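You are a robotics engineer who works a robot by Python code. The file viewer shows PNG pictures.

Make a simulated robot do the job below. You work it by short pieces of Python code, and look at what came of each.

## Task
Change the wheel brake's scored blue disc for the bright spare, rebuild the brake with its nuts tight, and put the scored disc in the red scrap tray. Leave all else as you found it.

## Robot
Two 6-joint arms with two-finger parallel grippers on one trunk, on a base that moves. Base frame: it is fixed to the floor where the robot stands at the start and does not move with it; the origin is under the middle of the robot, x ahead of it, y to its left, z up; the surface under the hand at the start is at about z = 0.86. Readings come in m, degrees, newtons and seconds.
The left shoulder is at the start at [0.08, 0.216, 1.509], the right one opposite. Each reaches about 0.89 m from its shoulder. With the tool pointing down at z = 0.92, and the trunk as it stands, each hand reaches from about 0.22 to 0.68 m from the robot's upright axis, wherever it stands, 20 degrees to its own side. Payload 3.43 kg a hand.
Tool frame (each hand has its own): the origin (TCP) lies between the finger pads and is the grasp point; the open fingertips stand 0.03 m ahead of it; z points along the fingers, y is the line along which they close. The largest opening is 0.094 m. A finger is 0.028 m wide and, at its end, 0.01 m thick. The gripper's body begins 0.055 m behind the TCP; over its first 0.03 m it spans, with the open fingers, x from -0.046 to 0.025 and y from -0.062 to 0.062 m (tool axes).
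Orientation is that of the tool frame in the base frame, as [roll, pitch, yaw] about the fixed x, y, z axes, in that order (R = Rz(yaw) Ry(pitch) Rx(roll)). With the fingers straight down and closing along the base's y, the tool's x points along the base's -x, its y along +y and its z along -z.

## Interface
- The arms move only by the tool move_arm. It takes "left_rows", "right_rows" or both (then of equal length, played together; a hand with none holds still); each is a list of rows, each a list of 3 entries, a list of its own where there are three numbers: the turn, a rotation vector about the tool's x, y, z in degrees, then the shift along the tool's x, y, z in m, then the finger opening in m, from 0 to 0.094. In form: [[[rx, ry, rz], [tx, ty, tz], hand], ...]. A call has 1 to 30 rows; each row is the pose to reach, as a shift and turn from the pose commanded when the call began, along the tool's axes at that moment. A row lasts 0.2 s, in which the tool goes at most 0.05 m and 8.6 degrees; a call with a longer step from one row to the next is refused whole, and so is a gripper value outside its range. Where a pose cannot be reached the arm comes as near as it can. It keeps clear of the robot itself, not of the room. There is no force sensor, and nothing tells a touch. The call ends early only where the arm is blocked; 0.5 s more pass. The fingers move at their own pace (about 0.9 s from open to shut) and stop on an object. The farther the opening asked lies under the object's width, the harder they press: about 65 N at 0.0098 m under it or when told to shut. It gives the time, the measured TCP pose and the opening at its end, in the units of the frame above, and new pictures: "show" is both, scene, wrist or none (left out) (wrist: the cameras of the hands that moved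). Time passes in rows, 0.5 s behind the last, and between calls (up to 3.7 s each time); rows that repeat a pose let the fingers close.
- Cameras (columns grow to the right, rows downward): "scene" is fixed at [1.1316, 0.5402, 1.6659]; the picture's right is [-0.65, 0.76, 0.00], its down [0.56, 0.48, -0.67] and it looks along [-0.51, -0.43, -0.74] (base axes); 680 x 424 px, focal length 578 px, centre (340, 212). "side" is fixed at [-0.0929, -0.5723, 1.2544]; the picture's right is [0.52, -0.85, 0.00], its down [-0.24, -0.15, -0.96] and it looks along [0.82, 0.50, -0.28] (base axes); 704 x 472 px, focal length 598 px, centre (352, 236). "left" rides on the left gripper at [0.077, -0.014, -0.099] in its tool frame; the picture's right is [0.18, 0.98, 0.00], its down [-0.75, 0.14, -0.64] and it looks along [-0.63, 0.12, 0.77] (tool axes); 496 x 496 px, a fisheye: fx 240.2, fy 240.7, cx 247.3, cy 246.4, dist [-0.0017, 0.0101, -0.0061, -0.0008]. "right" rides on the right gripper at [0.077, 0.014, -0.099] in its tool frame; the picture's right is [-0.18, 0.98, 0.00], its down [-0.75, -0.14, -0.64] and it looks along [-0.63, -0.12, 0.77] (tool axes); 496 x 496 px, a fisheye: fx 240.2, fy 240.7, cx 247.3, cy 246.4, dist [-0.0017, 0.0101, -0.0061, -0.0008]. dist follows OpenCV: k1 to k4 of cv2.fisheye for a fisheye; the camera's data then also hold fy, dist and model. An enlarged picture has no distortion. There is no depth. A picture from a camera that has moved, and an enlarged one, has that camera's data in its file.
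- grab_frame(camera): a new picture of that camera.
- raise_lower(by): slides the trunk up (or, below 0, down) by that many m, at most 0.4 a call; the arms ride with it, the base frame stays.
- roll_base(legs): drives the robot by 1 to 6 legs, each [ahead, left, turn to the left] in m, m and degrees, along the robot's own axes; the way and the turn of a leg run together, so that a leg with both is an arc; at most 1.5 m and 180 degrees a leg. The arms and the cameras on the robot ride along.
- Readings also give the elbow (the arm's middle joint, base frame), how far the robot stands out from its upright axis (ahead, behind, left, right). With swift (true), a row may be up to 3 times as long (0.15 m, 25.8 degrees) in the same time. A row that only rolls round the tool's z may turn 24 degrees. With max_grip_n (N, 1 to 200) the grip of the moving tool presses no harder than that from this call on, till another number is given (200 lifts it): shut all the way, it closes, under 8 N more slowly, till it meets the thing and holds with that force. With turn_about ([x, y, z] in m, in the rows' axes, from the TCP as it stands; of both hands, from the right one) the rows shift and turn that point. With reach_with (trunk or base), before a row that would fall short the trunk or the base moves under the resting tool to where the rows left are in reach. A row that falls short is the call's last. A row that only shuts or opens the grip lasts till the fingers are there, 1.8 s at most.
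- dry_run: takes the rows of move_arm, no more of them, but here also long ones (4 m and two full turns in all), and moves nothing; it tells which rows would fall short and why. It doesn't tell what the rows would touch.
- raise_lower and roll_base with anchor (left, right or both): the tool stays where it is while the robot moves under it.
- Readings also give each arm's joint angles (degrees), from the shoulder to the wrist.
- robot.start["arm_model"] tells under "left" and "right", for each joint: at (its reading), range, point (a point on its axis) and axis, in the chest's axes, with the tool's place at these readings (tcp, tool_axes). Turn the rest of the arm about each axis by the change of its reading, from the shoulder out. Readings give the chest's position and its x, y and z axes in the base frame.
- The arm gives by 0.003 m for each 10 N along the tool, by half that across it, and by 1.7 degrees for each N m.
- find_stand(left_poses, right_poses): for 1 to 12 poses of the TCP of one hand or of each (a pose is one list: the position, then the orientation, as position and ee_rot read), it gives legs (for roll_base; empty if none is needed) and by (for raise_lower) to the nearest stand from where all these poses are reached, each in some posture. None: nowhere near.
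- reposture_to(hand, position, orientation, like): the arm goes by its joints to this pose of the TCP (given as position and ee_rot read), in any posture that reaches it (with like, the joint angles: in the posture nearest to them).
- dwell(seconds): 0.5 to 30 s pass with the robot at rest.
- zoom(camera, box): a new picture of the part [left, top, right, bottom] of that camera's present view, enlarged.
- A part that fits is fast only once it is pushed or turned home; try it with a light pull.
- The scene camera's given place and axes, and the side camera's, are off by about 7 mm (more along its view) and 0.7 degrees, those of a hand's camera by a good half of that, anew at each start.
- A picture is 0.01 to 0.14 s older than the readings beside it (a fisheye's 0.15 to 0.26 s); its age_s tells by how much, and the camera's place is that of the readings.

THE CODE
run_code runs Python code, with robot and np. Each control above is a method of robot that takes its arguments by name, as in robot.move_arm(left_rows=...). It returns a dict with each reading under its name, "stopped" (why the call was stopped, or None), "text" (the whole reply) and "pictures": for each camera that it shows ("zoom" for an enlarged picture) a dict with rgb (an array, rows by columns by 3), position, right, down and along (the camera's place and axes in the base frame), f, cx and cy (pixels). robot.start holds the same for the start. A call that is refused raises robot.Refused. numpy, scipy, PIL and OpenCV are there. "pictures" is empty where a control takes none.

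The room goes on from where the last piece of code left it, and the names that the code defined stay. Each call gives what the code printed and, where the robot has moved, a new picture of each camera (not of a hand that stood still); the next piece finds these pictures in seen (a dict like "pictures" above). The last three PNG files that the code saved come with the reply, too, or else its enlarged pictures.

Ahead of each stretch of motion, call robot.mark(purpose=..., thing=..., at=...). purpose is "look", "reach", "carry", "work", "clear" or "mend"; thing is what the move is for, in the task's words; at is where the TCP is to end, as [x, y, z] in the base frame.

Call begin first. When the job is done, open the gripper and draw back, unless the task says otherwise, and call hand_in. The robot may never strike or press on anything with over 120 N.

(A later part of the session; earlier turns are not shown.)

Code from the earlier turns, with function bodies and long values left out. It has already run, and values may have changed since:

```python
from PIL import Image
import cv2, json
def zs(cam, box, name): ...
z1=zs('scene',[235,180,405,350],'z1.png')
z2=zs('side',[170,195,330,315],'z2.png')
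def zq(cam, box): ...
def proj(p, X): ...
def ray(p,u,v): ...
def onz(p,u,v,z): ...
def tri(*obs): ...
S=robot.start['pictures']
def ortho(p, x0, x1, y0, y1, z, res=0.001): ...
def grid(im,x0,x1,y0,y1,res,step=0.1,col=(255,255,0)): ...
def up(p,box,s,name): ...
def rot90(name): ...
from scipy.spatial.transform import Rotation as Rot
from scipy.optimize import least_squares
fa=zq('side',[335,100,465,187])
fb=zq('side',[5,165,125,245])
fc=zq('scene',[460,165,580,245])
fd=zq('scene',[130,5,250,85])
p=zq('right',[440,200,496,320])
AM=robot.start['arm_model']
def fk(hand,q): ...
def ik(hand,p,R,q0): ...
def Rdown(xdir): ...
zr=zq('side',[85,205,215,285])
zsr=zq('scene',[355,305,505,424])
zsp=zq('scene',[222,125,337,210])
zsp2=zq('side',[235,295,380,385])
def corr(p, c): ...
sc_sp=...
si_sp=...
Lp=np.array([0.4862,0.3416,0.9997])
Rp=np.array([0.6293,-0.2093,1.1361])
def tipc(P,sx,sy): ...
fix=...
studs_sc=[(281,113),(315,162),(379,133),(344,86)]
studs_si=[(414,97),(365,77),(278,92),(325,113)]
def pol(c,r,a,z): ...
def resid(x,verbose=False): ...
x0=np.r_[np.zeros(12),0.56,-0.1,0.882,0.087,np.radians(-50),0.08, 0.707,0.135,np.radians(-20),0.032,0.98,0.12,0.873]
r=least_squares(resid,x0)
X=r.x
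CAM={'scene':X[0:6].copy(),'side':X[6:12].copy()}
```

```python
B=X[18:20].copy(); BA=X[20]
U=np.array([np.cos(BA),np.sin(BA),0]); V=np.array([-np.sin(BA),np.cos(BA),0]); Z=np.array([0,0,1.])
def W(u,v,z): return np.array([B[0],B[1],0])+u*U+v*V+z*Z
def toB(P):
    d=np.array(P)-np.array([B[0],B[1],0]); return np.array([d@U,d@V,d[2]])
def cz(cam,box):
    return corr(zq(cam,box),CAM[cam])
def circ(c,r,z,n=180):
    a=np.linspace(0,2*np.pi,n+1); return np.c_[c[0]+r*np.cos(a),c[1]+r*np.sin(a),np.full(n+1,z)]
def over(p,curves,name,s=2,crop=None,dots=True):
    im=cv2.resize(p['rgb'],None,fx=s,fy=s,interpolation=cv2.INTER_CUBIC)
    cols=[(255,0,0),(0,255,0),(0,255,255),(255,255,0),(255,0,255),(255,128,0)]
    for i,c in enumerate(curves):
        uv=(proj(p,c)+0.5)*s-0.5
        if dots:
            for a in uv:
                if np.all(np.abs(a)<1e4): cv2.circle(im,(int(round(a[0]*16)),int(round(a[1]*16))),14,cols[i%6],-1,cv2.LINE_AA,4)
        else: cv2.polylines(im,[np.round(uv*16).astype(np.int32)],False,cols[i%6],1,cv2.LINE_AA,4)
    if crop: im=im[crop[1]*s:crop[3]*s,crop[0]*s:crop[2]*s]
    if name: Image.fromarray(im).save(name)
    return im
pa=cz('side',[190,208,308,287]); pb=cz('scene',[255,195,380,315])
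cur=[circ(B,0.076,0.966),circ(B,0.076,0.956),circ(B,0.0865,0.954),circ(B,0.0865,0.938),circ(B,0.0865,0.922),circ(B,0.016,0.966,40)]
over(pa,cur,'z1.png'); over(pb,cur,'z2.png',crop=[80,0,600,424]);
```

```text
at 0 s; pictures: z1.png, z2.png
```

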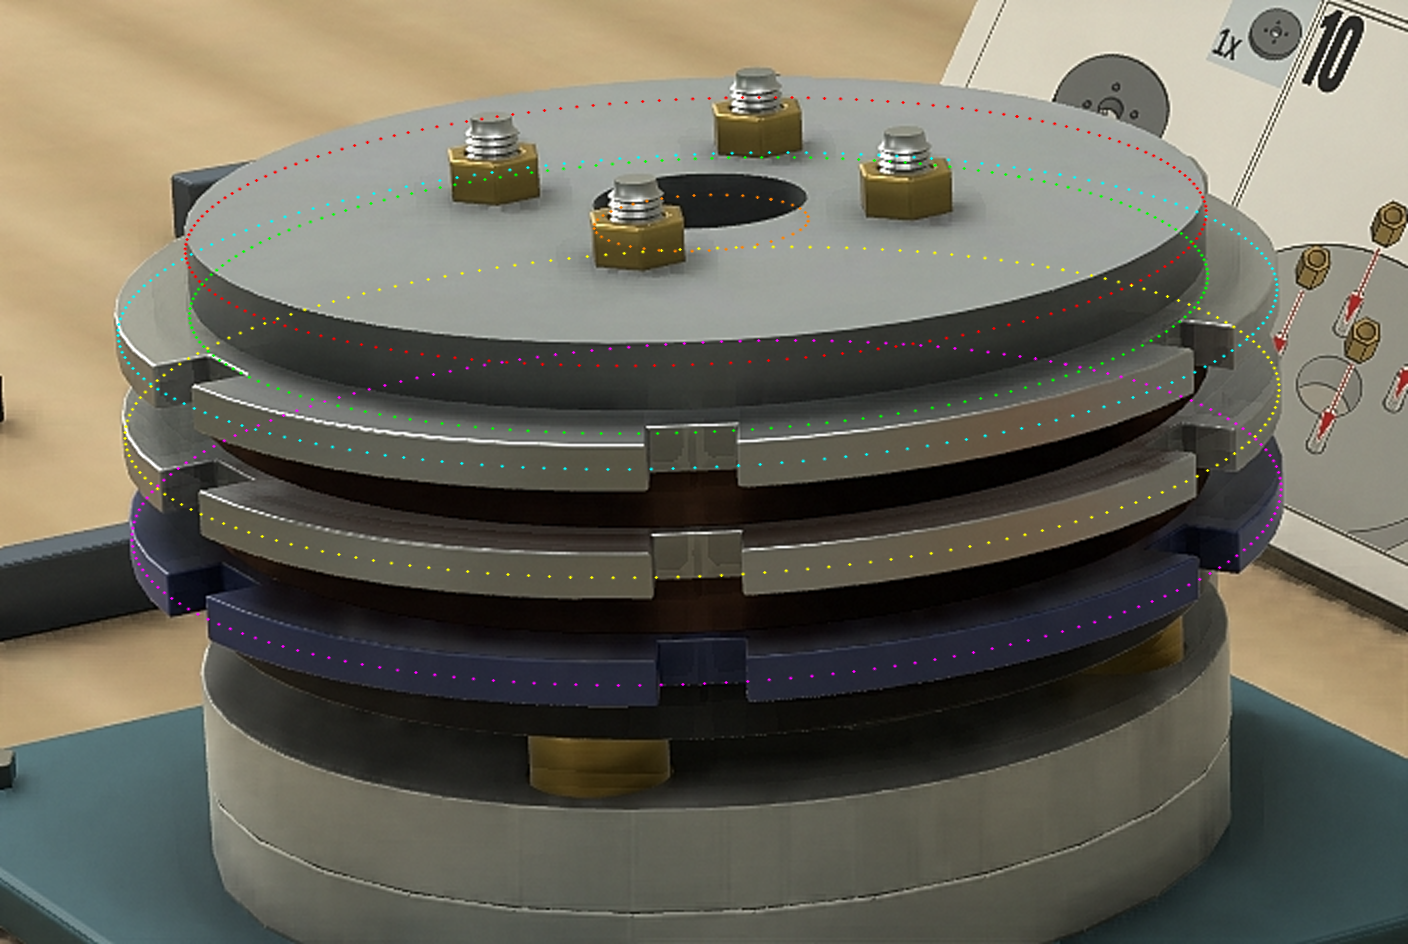

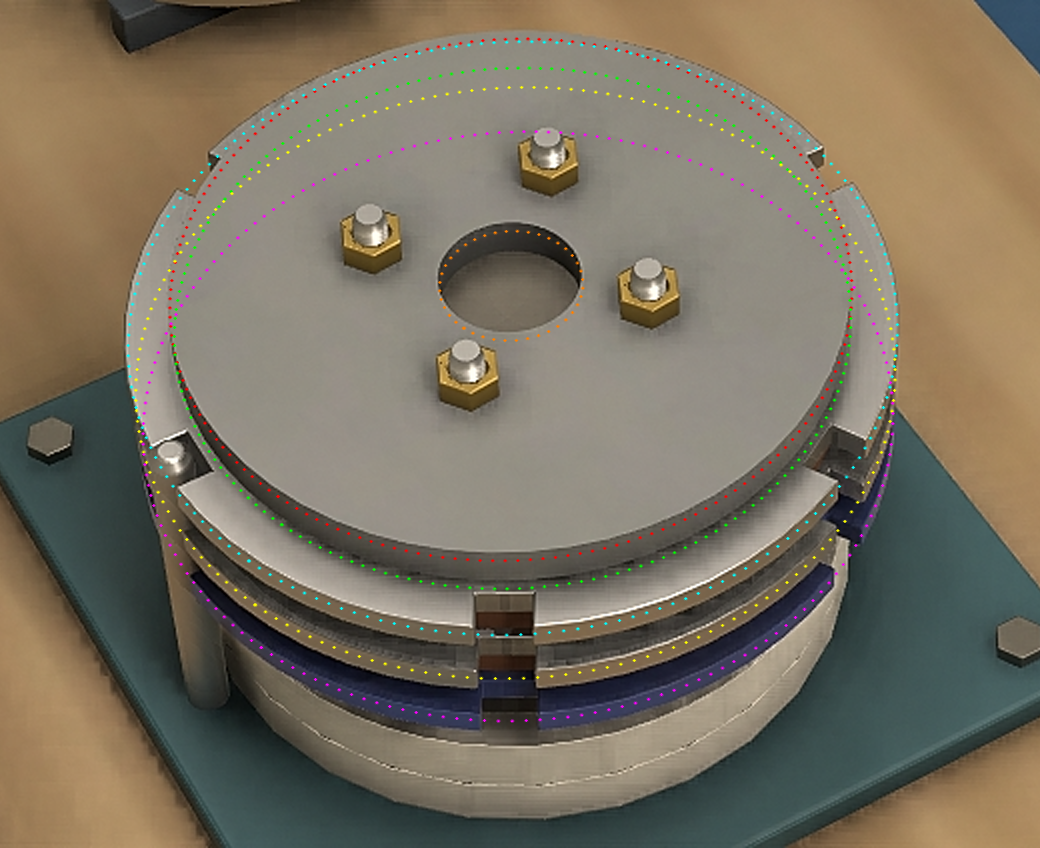

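```python
def hexpts(c,af,ang,z,n=6):
    R=af/np.sqrt(3); P=[pol(c,R,ang+np.radians(60*i),z) for i in range(7)]
    return np.vstack([np.linspace(P[i],P[i+1],n,endpoint=False) for i in range(6)]+[P[6]])
ST=[pol(B,0.0321,BA+np.radians(-45+90*i),0) for i in range(4)]
cur=[]
for c in ST: cur+= [hexpts(c,0.0125,BA+np.radians(20),0.9757),hexpts(c,0.0125,BA+np.radians(20),0.9693),circ(c,0.003,0.981,12)]
a=over(pb,cur,None,s=5,crop=[230,50,440,220]); b=over(pa,cur,None,s=4,crop=[210,25,490,145])
Image.fromarray(a).save('z1.png'); Image.fromarray(b).save('z2.png')
# reach test
def reach(ub,vb,dz,targets):
    for name,hand,(u,v,z),xd in targets:
        p=np.array([u-ub,v-vb,z-(1.5082+dz)])
        q0=[0,20,0,90,0,-105,0]
        q,e=ik(hand,p,Rdown(xd),q0)
        print(name,hand,q.round(0),'%.4f'%e)
rack1=(0.723,0.372); 
print(toB([0.723,0.372,0]), toB([0.5525,-0.1027,0]))
T=[]
for nm,(u,v),zz in [('brake',(0,0),0.95),('brake hi',(0,0),1.03),('rack1',(-0.06,0.235),0.9),('rack1 hi',(-0.06,0.235),1.03),('rack2',(-0.06,0.45),0.9),('spare',(-0.06,-0.27),0.9),('spare hi',(-0.06,-0.27),1.03)]:
    T+=[(nm,'left',(u,v+0.096,zz),90),(nm,'right',(u,v-0.096,zz),-90)]
reach(-0.45,0.09,-0.06,T)
```

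```text
[-0.06439407  0.23458171  0.        ] [-0.05921609 -0.26978277  0.        ]
brake left [ -30.   12.    0.   95.    0. -106.  -60.] 0.0000
brake right [  -5.    3.    0.  105.    0. -109.  -85.] 0.0000
brake hi left [ -30.   15.    0.  105.    0. -120.  -60.] 0.0000
brake hi right [  -5.    8.    0.  115.    0. -123.  -85.] 0.0000
rack1 left [   5.   -7.    0.  107.    0. -100.  -95.] 0.0000
rack1 right [-40.   8.   0.  90.   0. -98. -50.] 0.0000
rack1 hi left [   5.   -1.    0.  126.    0. -125.  -95.] 0.0000
rack1 hi right [ -40.   13.    0.  108.    0. -121.  -50.] 0.0000
rack2 left [  38.    6.    0.   93.   -0.  -99. -128.] 0.0000
rack2 right [-57.  41.   0.  38.   0. -79. -33.] 0.0000
spare left [-57.  41.   0.  38.   0. -79. -33.] 0.0000
spare right [  38.    6.    0.   93.   -0.  -99. -128.] 0.0000
spare hi left [ -57.   39.    0.   66.    0. -105.  -33.] 0.0000
spare hi right [  38.   11.    0.  111.   -0. -122. -128.] 0.0000
at 0 s; pictures: z1.png, z2.png
```

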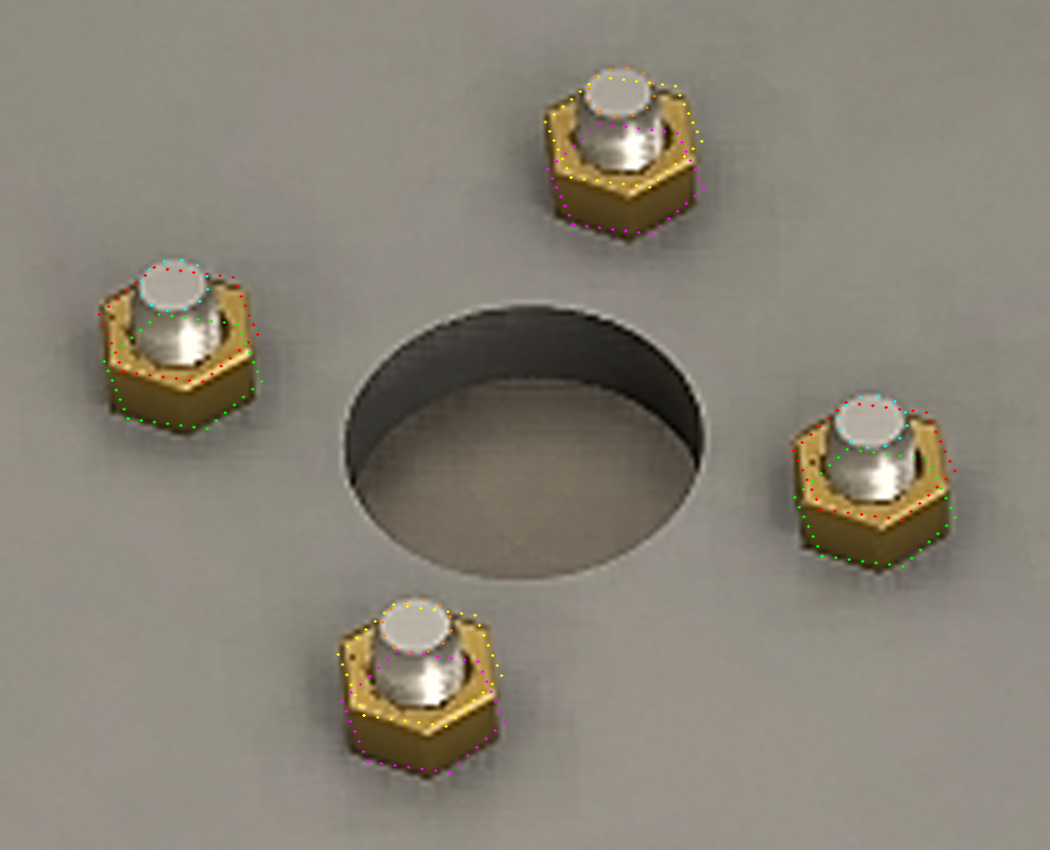

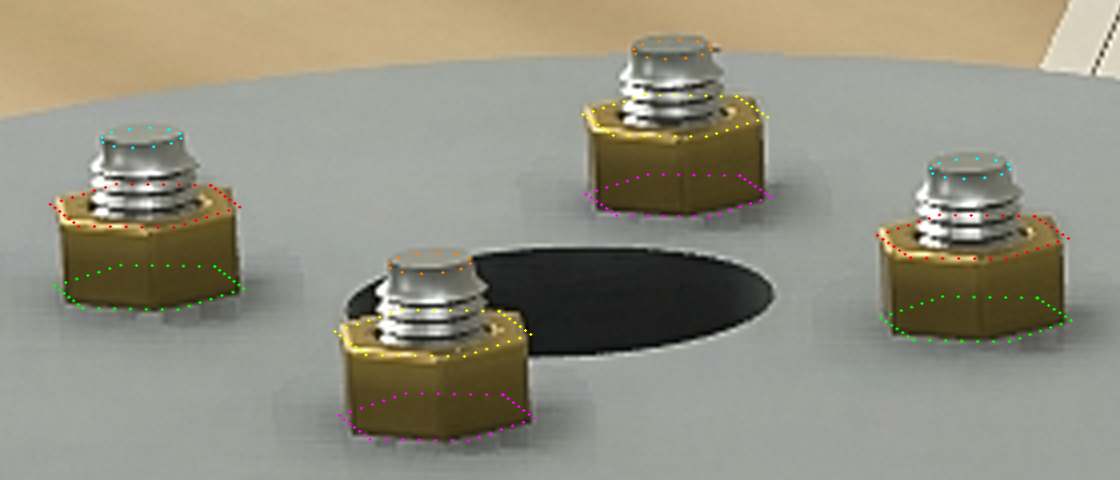

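```python
def ik_down(hand,p):
    # analytic: returns j1, j2+j4 (=-j6), elbow angle, for tool down; p in chest frame
    q,e=ik(hand,p,Rdown(180),[0,20,0,90,0,-105,0]); return q,e
T=[]
for nm,(u,v),zz in [('brake',(0,0),0.95),('brake hi',(0,0),1.025),('rack1',(-0.064,0.235),0.9),('rack1 hi',(-0.064,0.235),1.0),('rack2',(-0.06,0.45),0.9),('spare',(-0.06,-0.27),0.9),('spare hi',(-0.06,-0.27),0.98)]:
    T+=[(nm,'left',(u,v+0.096,zz),90),(nm,'right',(u,v-0.096,zz),-90)]
for ub,vb,dz in [(-0.46,0.09,0),(-0.46,0.09,-0.03),(-0.48,0.09,-0.04),(-0.5,0.0,-0.02)]:
    print(ub,vb,dz); reach(ub,vb,dz,T)
```

```text
-0.46 0.09 0
brake left [-29.  13.   0.  83.   0. -95. -61.] 0.0000
brake right [ -4.   4.   0.  94.   0. -98. -86.] 0.0000
brake hi left [ -29.   14.    0.   95.    0. -108.  -61.] 0.0000
brake hi right [  -4.    6.    0.  105.    0. -111.  -86.] 0.0000
rack1 left [  5.  -6.   0.  95.   0. -90. -95.] 0.0000
rack1 right [-40.  10.   0.  78.   0. -87. -50.] 0.0000
rack1 hi left [   5.   -5.    0.  113.    0. -108.  -95.] 0.0000
rack1 hi right [ -40.   10.    0.   96.    0. -105.  -50.] 0.0000
rack2 left [  37.    8.    0.   80.   -0.  -88. -127.] 0.0000
rack2 right [-56.  48.   0.  12.   0. -56. -34.] 0.0731
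spare left [-56.  48.   0.  12.   0. -56. -34.] 0.0731
spare right [  37.    8.    0.   80.   -0.  -88. -127.] 0.0000
spare hi left [-56.  41.   0.  42.   0. -83. -34.] 0.0000
spare hi right [  37.    7.    0.   95.   -0. -102. -127.] 0.0000
-0.46 0.09 -0.03
brake left [ -29.   13.    0.   88.    0. -101.  -61.] 0.0000
brake right [  -4.    4.    0.   99.    0. -103.  -86.] 0.0000
brake hi left [ -29.   15.    0.   99.    0. -113.  -61.] 0.0000
brake hi right [  -4.    7.    0.  109.    0. -116.  -86.] 0.0000
rack1 left [  5.  -6.   0. 101.   0. -95. -95.] 0.0000
rack1 right [-40.   9.   0.  84.   0. -93. -50.] 0.0000
rack1 hi left [   5.   -4.    0.  117.    0. -113.  -95.] 0.0000
rack1 hi right [ -40.   10.    0.  100.    0. -110.  -50.] 0.0000
rack2 left [  37.    7.    0.   86.   -0.  -93. -127.] 0.0000
rack2 right [-56.  51.   0.  12.   0. -63. -34.] 0.0114
spare left [-56.  51.   0.  12.   0. -63. -34.] 0.0114
spare right [  37.    7.    0.   86.   -0.  -93. -127.] 0.0000
spare hi left [-56.  40.   0.  50.   0. -90. -34.] 0.0000
spare hi right [  37.    8.    0.  100.   -0. -108. -127.] 0.0000
-0.48 0.09 -0.04
brake left [ -28.   16.    0.   86.    0. -101.  -62.] 0.0000
brake right [  -4.    8.    0.   96.    0. -104.  -86.] 0.0000
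brake hi left [ -28.   18.    0.   96.    0. -114.  -62.] 0.0000
brake hi right [  -4.   10.    0.  107.    0. -117.  -86.] 0.0000
rack1 left [  4.  -3.   0. 100.   0. -97. -94.] 0.0000
rack1 right [-38.  12.   0.  82.   0. -94. -52.] 0.0000
rack1 hi left [   4.   -1.    0.  115.    0. -115.  -94.] 0.0000
rack1 hi right [ -38.   13.    0.   98.    0. -111.  -52.] 0.0000
rack2 left [  35.   10.    0.   85.   -0.  -94. -125.] 0.0000
rack2 right [-55.  52.   0.  12.   0. -63. -35.] 0.0261
spare left [-55.  52.   0.  12.   0. -63. -35.] 0.0261
spare right [  35.   10.    0.   85.   -0.  -94. -125.] 0.0000
spare hi left [-55.  42.   0.  47.   0. -89. -35.] 0.0000
spare hi right [  35.   11.    0.   98.   -0. -109. -125.] 0.0000
-0.5 0.0 -0.02
brake left [-16.  13.   0.  86.   0. -99. -74.] 0.0000
brake right [-16.  13.   0.  86.   0. -99. -74.] 0.0000
brake hi left [ -16.   15.    0.   97.    0. -112.  -74.] 0.0000
brake hi right [ -16.   15.    0.   97.    0. -112.  -74.] 0.0000
rack1 left [  18.    3.    0.   89.    0.  -92. -108.] 0.0000
rack1 right [-45.  26.   0.  57.   0. -83. -45.] 0.0000
rack1 hi left [  18.    4.    0.  106.    0. -110. -108.] 0.0000
rack1 hi right [ -45.   25.    0.   78.    0. -102.  -45.] 0.0000
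rack2 left [  43.   23.    0.   62.   -0.  -85. -133.] 0.0000
rack2 right [-58.  50.   0.  12.   0. -41. -32.] 0.3268
spare left [-47.  33.   0.  46.   0. -79. -43.] 0.0000
spare right [  23.    6.    0.   86.   -0.  -92. -113.] 0.0000
spare hi left [-47.  30.   0.  66.   0. -95. -43.] 0.0000
spare hi right [  23.    6.    0.  100.   -0. -106. -113.] 0.0000
at 0 s; pictures: none, as the robot has not moved
```

```python
sc=corr(S['scene'],CAM['scene']); si=corr(S['side'],CAM['side'])
def tb(a,b):
    P,r=tri((sc,)+a,(si,)+b); return toB(P).round(3),np.round(r,4)
print('card top left',tb((147,413),(313,119)))
print('card bottom right',tb((200,236),(375,291)))
print('card top right (z 1.13..)',[toB(onz(sc,63,155,z)).round(3) for z in (1.10,1.13)])
print('tray corners', tb((125,128),(553,343)), tb((180,187),(416,298)), tb((60,248),(492,264)), tb((12,178),(618,294)))
print('bench corner',toB(onz(sc,268,68,0.86)).round(3),toB(onz(sc,585,422,0.86)).round(3),toB(onz(si,56,232,0.86)).round(3))
q=corr(zsr,CAM['scene']); q2=corr(zr,CAM['side'])
for a,b in [((121,175),None),((385,31),(331,334)),((397,45),None),((563,245),(221,253)),((577,262),None)]:
    print(toB(onz(q,a[0],a[1],0.874)).round(4), tri((q,)+a,(q2,)+b) if b else '')
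print('rack foot',tri((q,133,206),(q,133,206),(q2,640,310)))
```

```text
card top left (array([0.305, 0.234, 1.124]), array([0.001, 0.001]))
card bottom right (array([ 0.144, -0.184,  0.864]), array([0.0008, 0.0008]))
card top right (z 1.13..) [array([ 0.294, -0.221,  1.1  ]), array([ 0.293, -0.181,  1.13 ])]
tray corners (array([ 0.175, -0.522,  0.889]), array([0.0006, 0.0006])) (array([ 0.136, -0.295,  0.889]), array([0.0003, 0.0003])) (array([ 0.366, -0.26 ,  0.889]), array([0.0013, 0.0013])) (array([ 0.408, -0.485,  0.89 ]), array([0.0014, 0.0014]))
bench corner [-0.195 -0.61   0.86 ] [-0.2    0.415  0.86 ] [-0.206  0.572  0.86 ]
[0.0104 0.1766 0.874 ] 
[-0.1291  0.1762  0.874 ] (array([0.64123799, 0.34056756, 0.87448499]), [np.float64(0.0012451878591163475), np.float64(0.0012452604513843806)])
[-0.1292  0.1847  0.874 ] 
[-0.1295  0.2962  0.874 ] (array([0.68296252, 0.45300815, 0.87473854]), [np.float64(0.0008718885763197301), np.float64(0.0008720626575549285)])
[-0.1295  0.3049  0.874 ] 
rack foot (array([0.76828856, 0.30240615, 0.85443627]), [np.float64(0.0057578752187366685), np.float64(0.0057578752187366685), np.float64(0.011515598427223148)])
at 0 s; pictures: none, as the robot has not moved
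```

```python
P0={'scene':sc,'side':si,'right':S['right'],'left':S['left']}
d=W(-0.45,-0.055,0)[:2]; th=BA
c,s=np.cos(-th/2),np.sin(-th/2)
leg=np.array([[c,-s],[s,c]])@d*(th/2)/np.sin(th/2)
print(d,leg)
robot.mark(purpose='reach',thing='wheel brake (stand before it)',at=[float(x) for x in W(0.18,-0.264,1.136)])
r=robot.roll_base(legs=[[float(leg[0]),float(leg[1]),float(np.degrees(th))]])
print(r['text'])
rb=r
```

```text
[0.26076972 0.23454939] [0.21638082 0.27837809]
time_s: 3.3
left_position: [0.8327, 0.391, 0.9982]
left_ee_rot: [180.0, -0.1, 160.1]
left_grip_width: 0.0939
left_joint angles: [17.2, 11.5, 0.0, 93.1, 0.0, -104.6, -17.2]
left_elbow: [0.5117, 0.4067, 1.16]
right_position: [0.7807, -0.1752, 1.1364]
right_ee_rot: [180.0, 0.0, 160.0]
right_grip_width: 0.094
right_joint angles: [-0.6, 36.5, 0.0, 78.8, 0.0, -115.2, 0.6]
right_elbow: [0.4915, -0.0763, 1.2392]
trunk travel left (down, up): [-0.84, 0.0]
robot x, y, heading: [0.2539, 0.2362, -19.9]
stands out: [0.675, 0.407, 0.404, 0.375]
chest position: [0.2598, 0.2357, 1.5074]
chest axes: [[0.9404, -0.3402, -0.001], [0.3402, 0.9404, -0.0008], [0.0012, 0.0004, 1.0]]
at 3 s; pictures: scene, right, left, side
```

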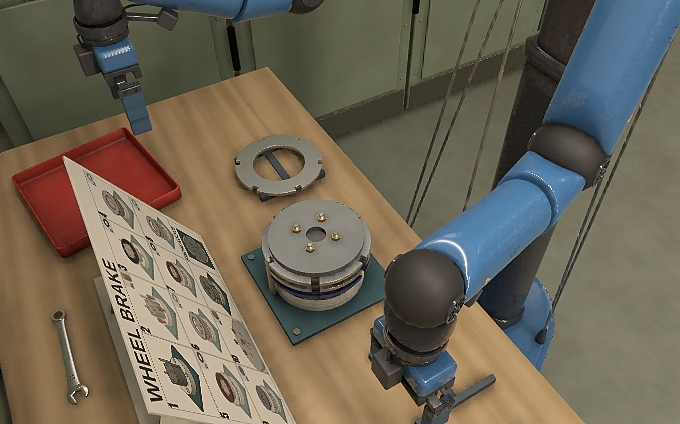

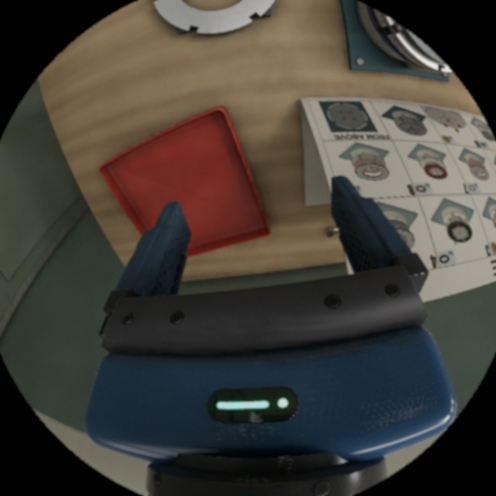

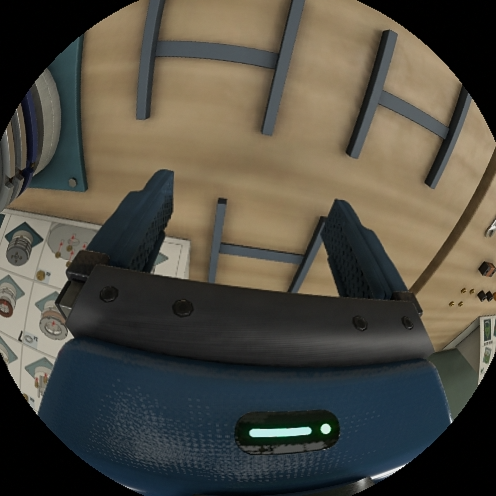

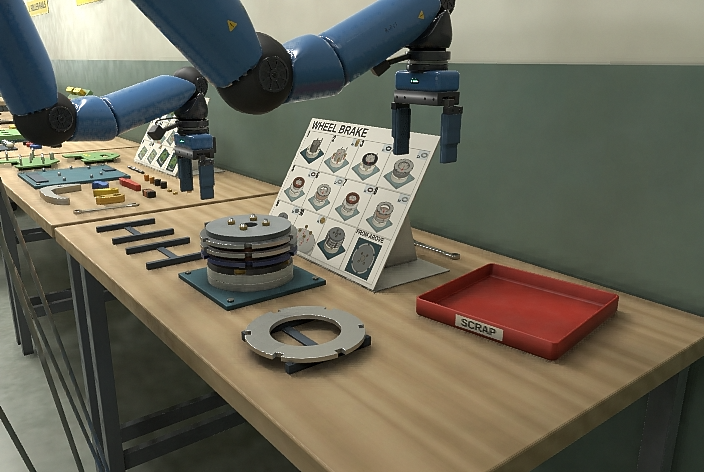

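```python
RB=np.c_[U,V,Z]   # bench -> base
def Rpose(yaw,tilt=0.,side=0.):
    # bench-frame orientation; tilt>0: fingertips swing toward -x of the tool
    return Rdown(yaw)@Rot.from_rotvec([0,-np.radians(tilt),0]).as_matrix()@Rot.from_rotvec([np.radians(side),0,0]).as_matrix()
yaw0=160.07-np.degrees(BA)
# state: u,v,z,yaw,tilt,side,grip
C={'left':np.r_[toB([0.8327,0.3913,0.9993]),yaw0,0,0,0.094],'right':np.r_[toB([0.780,-0.1751,1.1362]),yaw0,0,0,0.094]}
print(C)
LOG=[]
def readpose(r,h):
    p=toB(r[h+'_position']); R=RB.T@Rot.from_euler('xyz',r[h+'_ee_rot'],degrees=True).as_matrix(); return p,R
def report(r,hands=('left','right')):
    for h in hands:
        p,R=readpose(r,h); c=C[h]; e=Rot.from_matrix(Rpose(*c[3:6]).T@R).as_rotvec(degrees=True)
        print('%s cmd %s yaw %.1f | err mm %s rot(tool) %s | grip %.4f | j %s'%(h,c[:3].round(4),c[3],((p-c[:3])*1000).round(1),e.round(1),r[h+'_grip_width'],r[h+'_joint angles']))
    print('t',r['time_s'],'chest z',r['chest position'][2],'stopped',r['stopped'])
def torows(c0,states):
    R0=Rpose(*c0[3:6]); rows=[]
    for s in states:
        if abs(s[4]-c0[4])<1e-9 and abs(s[5]-c0[5])<1e-9 and abs(s[4])<1e-9 and abs(s[5])<1e-9:
            rv=np.array([0,0,-(s[3]-c0[3])])
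        else: rv=Rot.from_matrix(R0.T@Rpose(*s[3:6])).as_rotvec(degrees=True)
        rows.append([[float(a) for a in rv],[float(a) for a in R0.T@(s[:3]-c0[:3])],float(np.clip(s[6],0,0.094))])
    return rows
def play(left=None,right=None,quiet=False,**kw):
    global last
    seq={h:[np.array(s,float) for s in q] for h,q in (('left',left),('right',right)) if q is not None}
    n=max(len(q) for q in seq.values())
    for h in seq: seq[h]+= [seq[h][-1]]*(n-len(seq[h]))
    k=int(np.ceil(n/30)); edges=np.linspace(0,n,k+1).round().astype(int)
    for a,b in zip(edges[:-1],edges[1:]):
        args={h+'_rows':torows(C[h],seq[h][a:b]) for h in seq}
        r=robot.move_arm(**args,**kw); last=r
        for h in seq: C[h]=seq[h][b-1].copy()
        LOG.append(({h:C[h].copy() for h in C},{k_:v for k_,v in r.items() if k_!='pictures'}))
        if r['stopped']:
            print('STOPPED',r['text']); report(r,list(seq)); raise RuntimeError('stopped')
    if not quiet: report(r,list(seq))
    return r
def path(wps,step=0.035,rot=8.0,blend=0.02,acc=0.5,nmin=1,end=None):
    """wps: list of states (first = present). Rounded corners, eased ends; returns the rows' states."""
    wps=[np.array(w,float) for w in wps]; m=len(wps[0])//7
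    def dist(a,b):
        d=(b-a).reshape(m,7); return max(np.max(np.linalg.norm(d[:,:3],axis=1))/step,np.max(np.linalg.norm(d[:,3:6],axis=1))/rot,1e-9)
    def ln(a,b): return max(np.max(np.linalg.norm((b-a).reshape(m,7)[:,:3],axis=1)),1e-9)
    pts=[wps[0]]
    for i in range(1,len(wps)-1):
        a,b,c=wps[i-1:i+2]; bl=blend[i-1] if np.ndim(blend) else blend
        s=b+(a-b)*min(0.5,bl/ln(a,b)); e=b+(c-b)*min(0.5,bl/ln(b,c))
        pts+=[(1-t)**2*s+2*t*(1-t)*b+t*t*e for t in np.linspace(0,1,9)]
    pts.append(wps[-1]); pts=np.array(pts)
    cum=np.r_[0,np.cumsum([dist(a,b) for a,b in zip(pts[:-1],pts[1:])])]; L=cum[-1]
    e=acc if end is None else end
    n=max(nmin,1)
    while True:
        v=np.array([min(1,acc*(i+0.7),e*(n-i-0.3)) for i in range(n)])
        if v.sum()>=L-1e-9: break
        n+=1
    s=np.cumsum(v)/v.sum()*L
    out=[np.array([np.interp(x,cum,pts[:,j]) for j in range(pts.shape[1])]) for x in s]; out[-1]=wps[-1].copy()
    return out
def st(h,**kw):
    s=C[h].copy()
    for k,v in kw.items(): s[['u','v','z','yaw','tilt','side','g'].index(k)]=v
    return s
def mark(purpose,thing,s): robot.mark(purpose=purpose,thing=thing,at=[round(float(x),4) for x in W(*s[:3])])
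# hand camera nominal extrinsics
EXT={}
for h,sg in (('left',-1),('right',1)):
    Rt=Rot.from_euler('xyz',robot.start[h+'_ee_rot'],degrees=True).as_matrix(); p=S[h]
    EXT[h]=(np.array([0.077,0.014*sg,-0.099]),Rt.T@np.c_[p['right'],p['down'],p['along']])
    print(h,EXT[h][1].round(4), Rt.T@(p['position']-np.array(robot.start[h+'_position'])))
HC={'left':np.zeros(6),'right':np.zeros(6)}
def toolcam(p,h,c=None):
    c=HC[h] if c is None else c
    q=dict(p); R=Rot.from_rotvec(c[3:]).as_matrix()@EXT[h][1]
    q['position']=EXT[h][0]+c[:3]; q['right'],q['down'],q['along']=R.T
    return q
def handcam(p,h,s,c=None):
    q=toolcam(p,h,c); R=RB@Rpose(*s[3:6])
    q['position']=W(*s[:3])+R@q['position']
    for k in ('right','down','along'): q[k]=R@q[k]
    return q
def tipbox(g,x=0.014,z=0.03):
    out=[]
    for sy in (-1,1):
        y=sy*g/2; y2=sy*(g/2+0.01)
        P=[[x,y,0],[x,y,z],[-x,y,z],[-x,y,0]]; Q=[[x,y,z],[x,y2,z],[x,y2,0]]
        out+= [np.vstack([np.linspace(a,b,15) for a,b in zip(P[:-1],P[1:])]),np.vstack([np.linspace(a,b,10) for a,b in zip(Q[:-1],Q[1:])])]
    return out
FT={}
for h,boxes in (('left',[[110,150,200,240],[305,180,395,270]]),('right',[[130,185,220,275],[305,160,395,250]])):
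    FT[h]=[zq(h,b) for b in boxes]
    Image.fromarray(np.hstack([over(toolcam(p,h),tipbox(0.094),None,s=1) for p in FT[h]])).save('f_%s.png'%h)
VIEW0={h:(robot.grab_frame(camera=h)['pictures'][h],C[h].copy()) for h in C}
```

```text
{'left': array([3.17521740e-02, 2.90817640e-01, 9.99300000e-01, 1.80415178e+02,
       0.00000000e+00, 0.00000000e+00, 9.40000000e-02]), 'right': array([ 1.79263021e-01, -2.58570019e-01,  1.13620000e+00,  1.80415178e+02,
        0.00000000e+00,  0.00000000e+00,  9.40000000e-02])}
left [[ 1.836e-01 -7.533e-01 -6.315e-01]
 [ 9.830e-01  1.404e-01  1.184e-01]
 [-6.000e-04 -6.426e-01  7.663e-01]] [ 0.0759 -0.0137 -0.0996]
right [[-1.835e-01 -7.536e-01 -6.311e-01]
 [ 9.830e-01 -1.409e-01 -1.176e-01]
 [-3.000e-04 -6.420e-01  7.667e-01]] [ 0.07922517  0.0146     -0.10023843]
at 3 s; pictures: f_left.png, f_right.png
```

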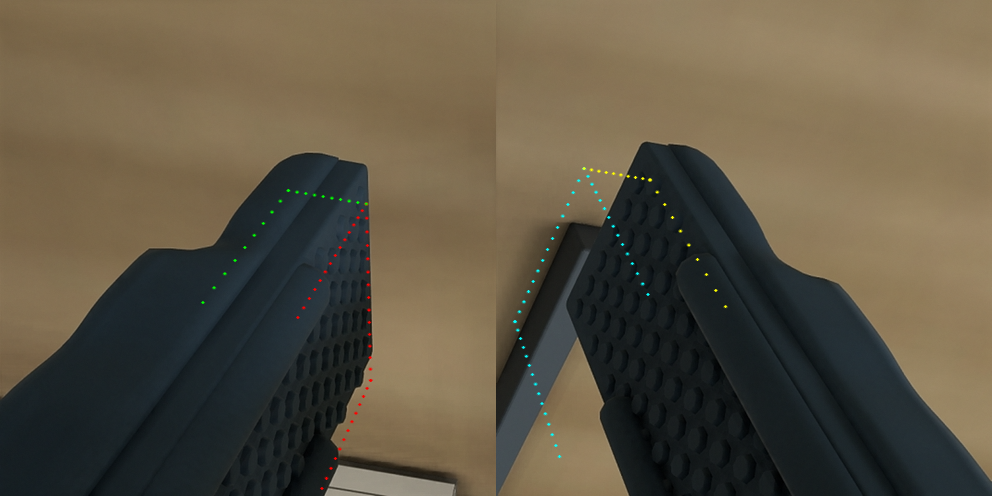

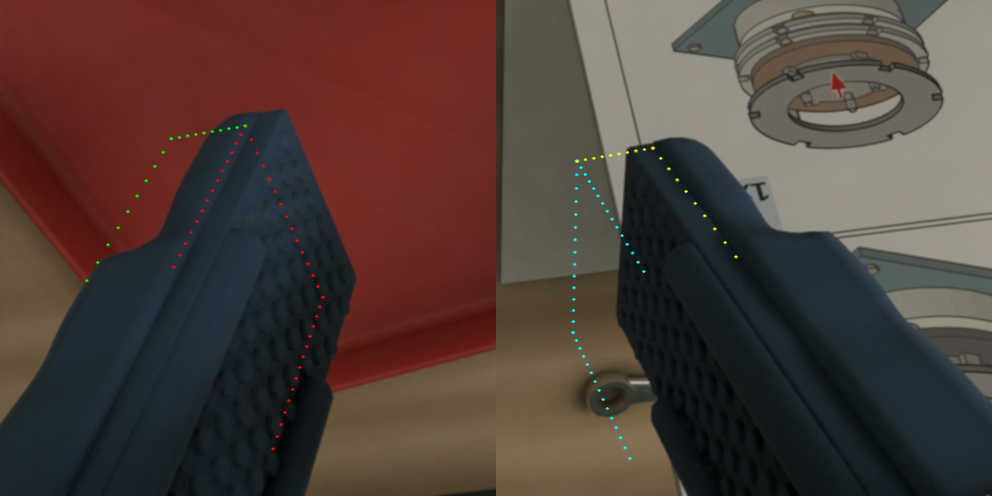

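```python
NUT={'FL':np.array([-0.0227,0.0227]),'BL':np.array([0.0227,0.0227]),'FR':np.array([-0.0227,-0.0227]),'BR':np.array([0.0227,-0.0227])}
n=NUT['FL']
g=st('left',u=n[0],v=n[1],z=1.03,yaw=90,g=0.028)
rows=path([C['left'],st('left',u=0.02,v=0.2,z=1.036,yaw=150,g=0.07),g],blend=0.04)
print(len(rows)); print(robot.dry_run(left_rows=torows(C['left'],rows))['text'])
mark('reach','front-left nut',np.r_[n,1.001])
r=play(left=rows)
def shots(h,box=[165,130,335,300]):
    return {'full':robot.grab_frame(camera=h)['pictures'][h],'zoom':zq(h,box),'s':C[h].copy(),'h':h,'read':readpose(last,h)}
VL1=shots('left')
Image.fromarray(VL1['zoom']['rgb']).resize((992,992),Image.LANCZOS).save('z1.png')
```

```text
13
every row is in reach
left cmd [-0.0227  0.0227  1.03  ] yaw 90.0 | err mm [-1.7 -1.6 -1.1] rot(tool) [ 0.3 -0.  -0. ] | grip 0.0276 | j [-22.1, 5.1, 0.0, 106.7, 0.2, -111.9, -68.2]
t 6.8 chest z 1.508 stopped None
at 7 s; pictures: scene, left, side, z1.png
```

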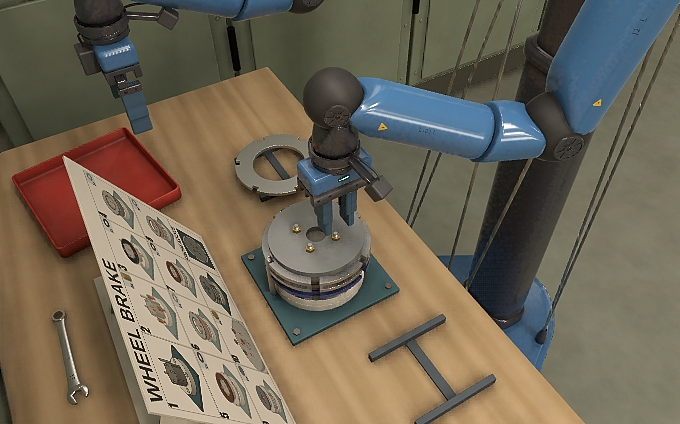

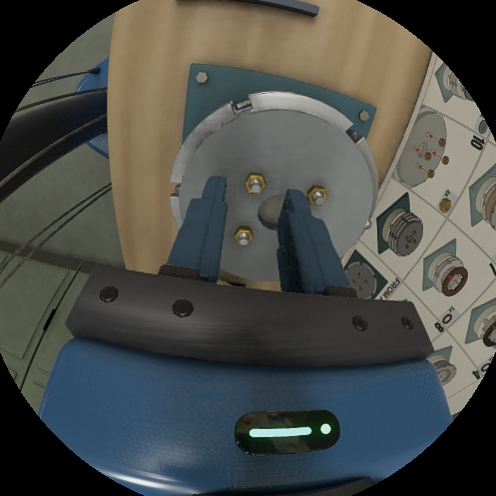

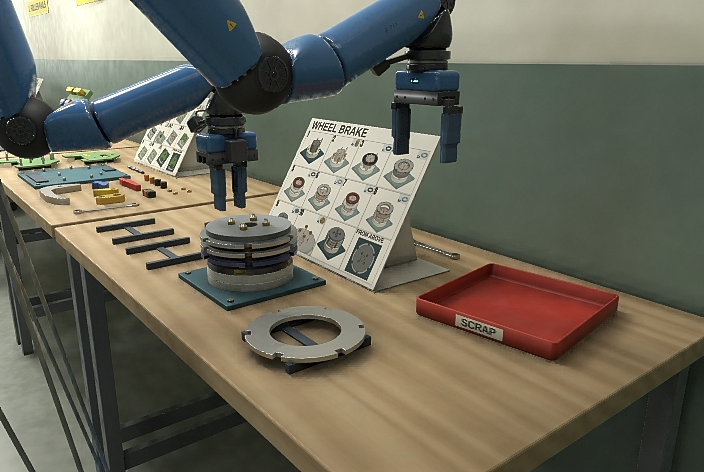

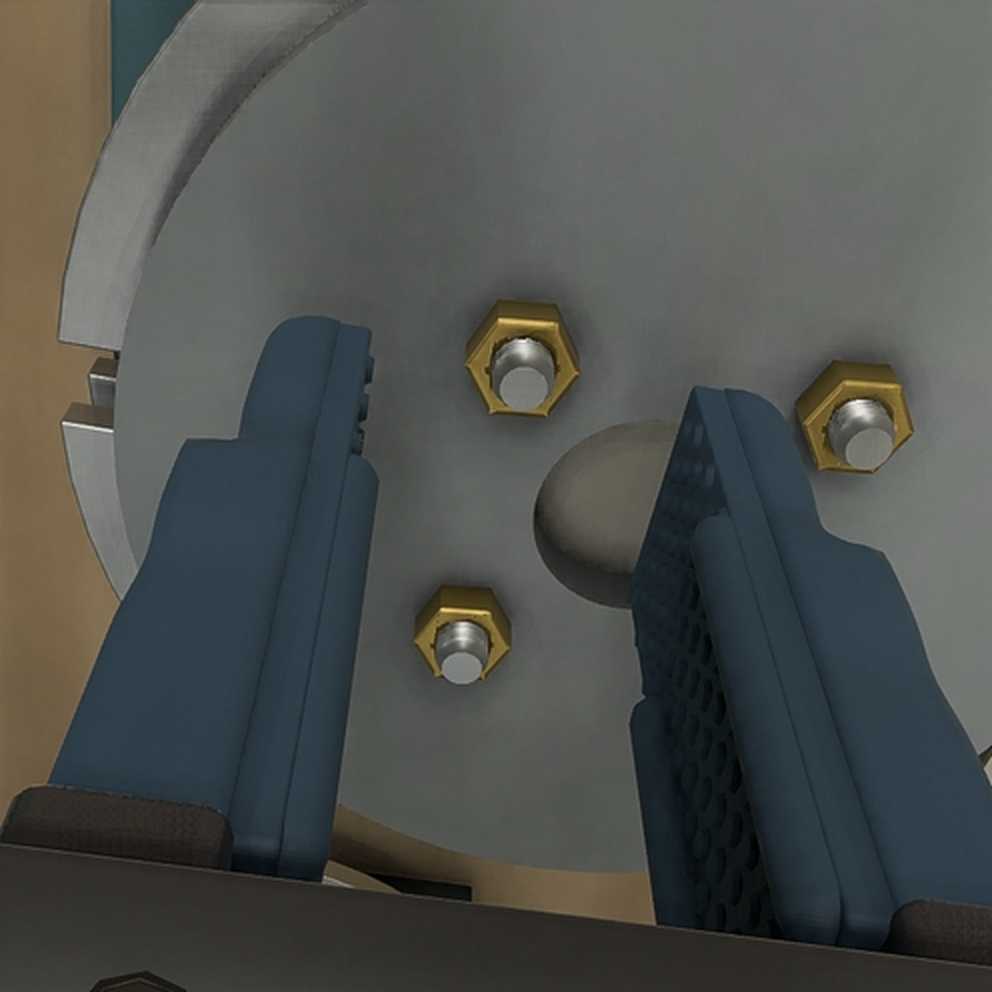

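```python
r=robot.grab_frame(camera='left'); print(r['text'])
VL1=shots('left'); VL1['wide']=zq('left',[160,50,390,280]); VL1['side']=zq('side',[180,165,298,244]); VL1['scene']=zq('scene',[268,190,382,261])
g=st('left',z=1.02,yaw=0)
rows=path([C['left'],g],rot=20)
try: r=play(left=rows)
except robot.Refused as e:
    print('refused',e); r=play(left=rows,swift=True)
```

```text
taken
left cmd [-0.0227  0.0227  1.02  ] yaw 0.0 | err mm [-0.8 -1.2 -1.6] rot(tool) [ 0.  -0.3  0.3] | grip 0.0276 | j [-22.0, 4.8, 0.0, 105.3, 0.1, -110.3, -158.6]
t 8.5 chest z 1.508 stopped None
at 8 s; pictures: scene, left, side, 044_zoom.png, 045_zoom.png, 046_zoom.png
```

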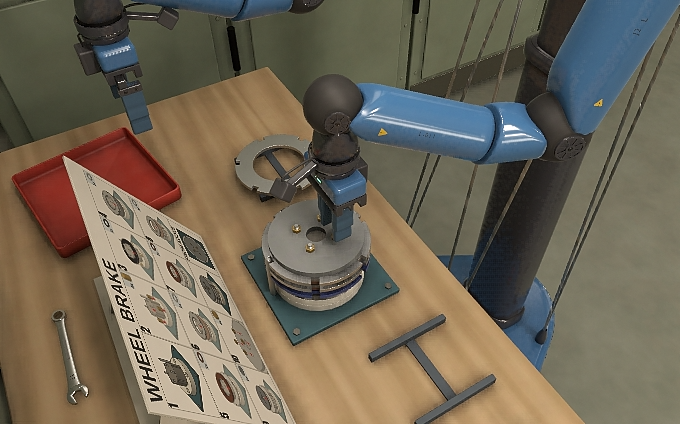

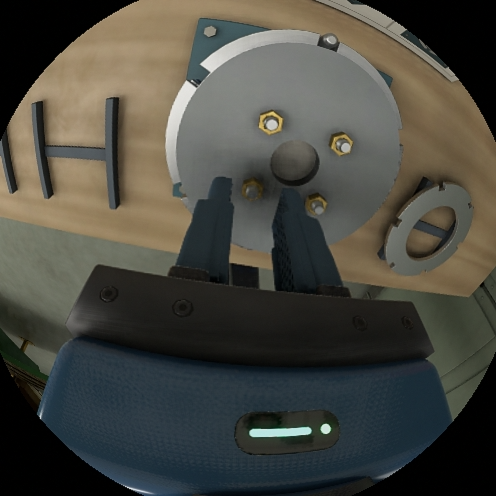

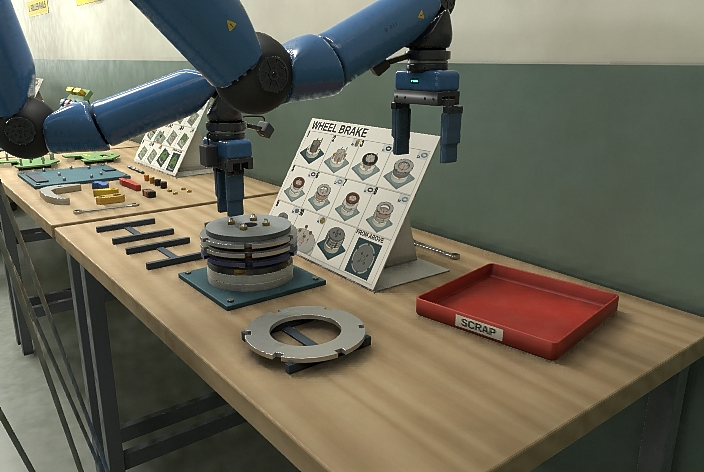

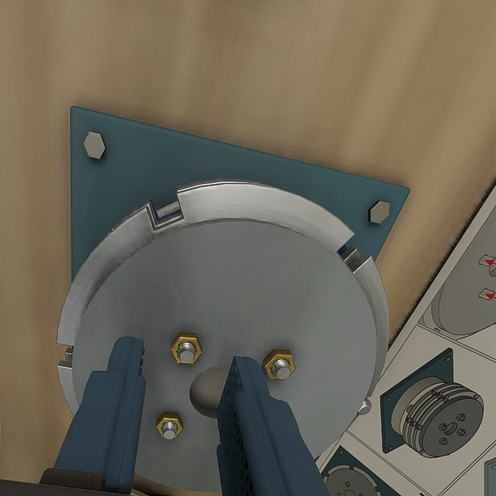

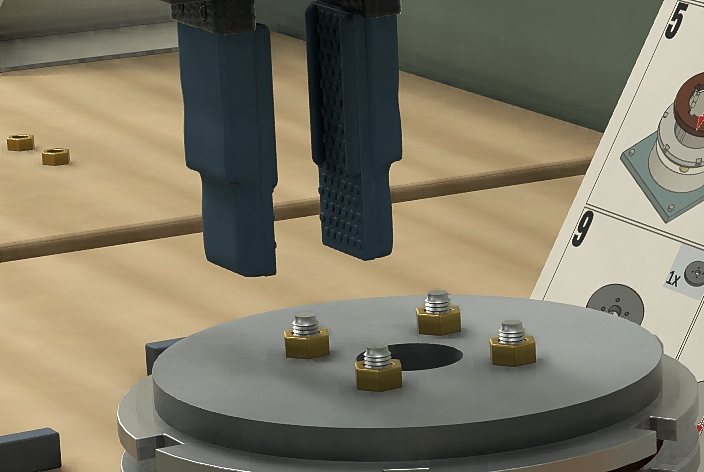

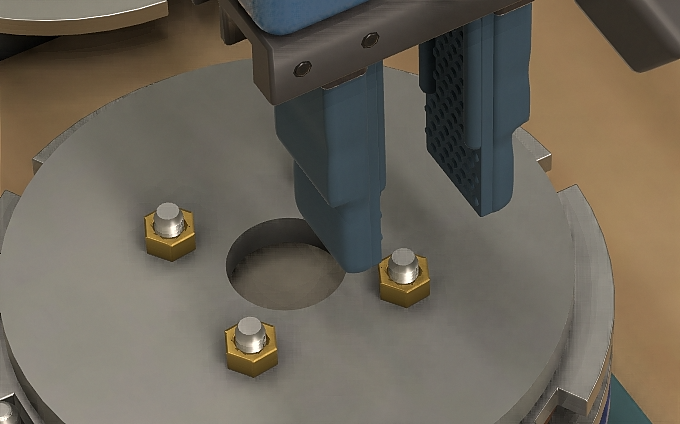

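```python
VL2=shots('left',[205,95,365,255]); VL2['wide']=zq('left',[160,15,410,265]); VL2['side']=zq('side',[180,165,298,244]); VL2['scene']=zq('scene',[268,190,382,261])
Image.fromarray(VL2['zoom']['rgb']).resize((992,992),Image.LANCZOS).save('z1.png')
a=np.hstack([VL1['wide']['rgb'],VL2['wide']['rgb']]); Image.fromarray(a).resize((1984,992),Image.LANCZOS).save('z2.png')
Image.fromarray(np.vstack([VL2['side']['rgb'][:,:680],VL2['scene']['rgb']])).save('z3.png')
```

```text
at 8 s; pictures: z1.png, z2.png, z3.png
```

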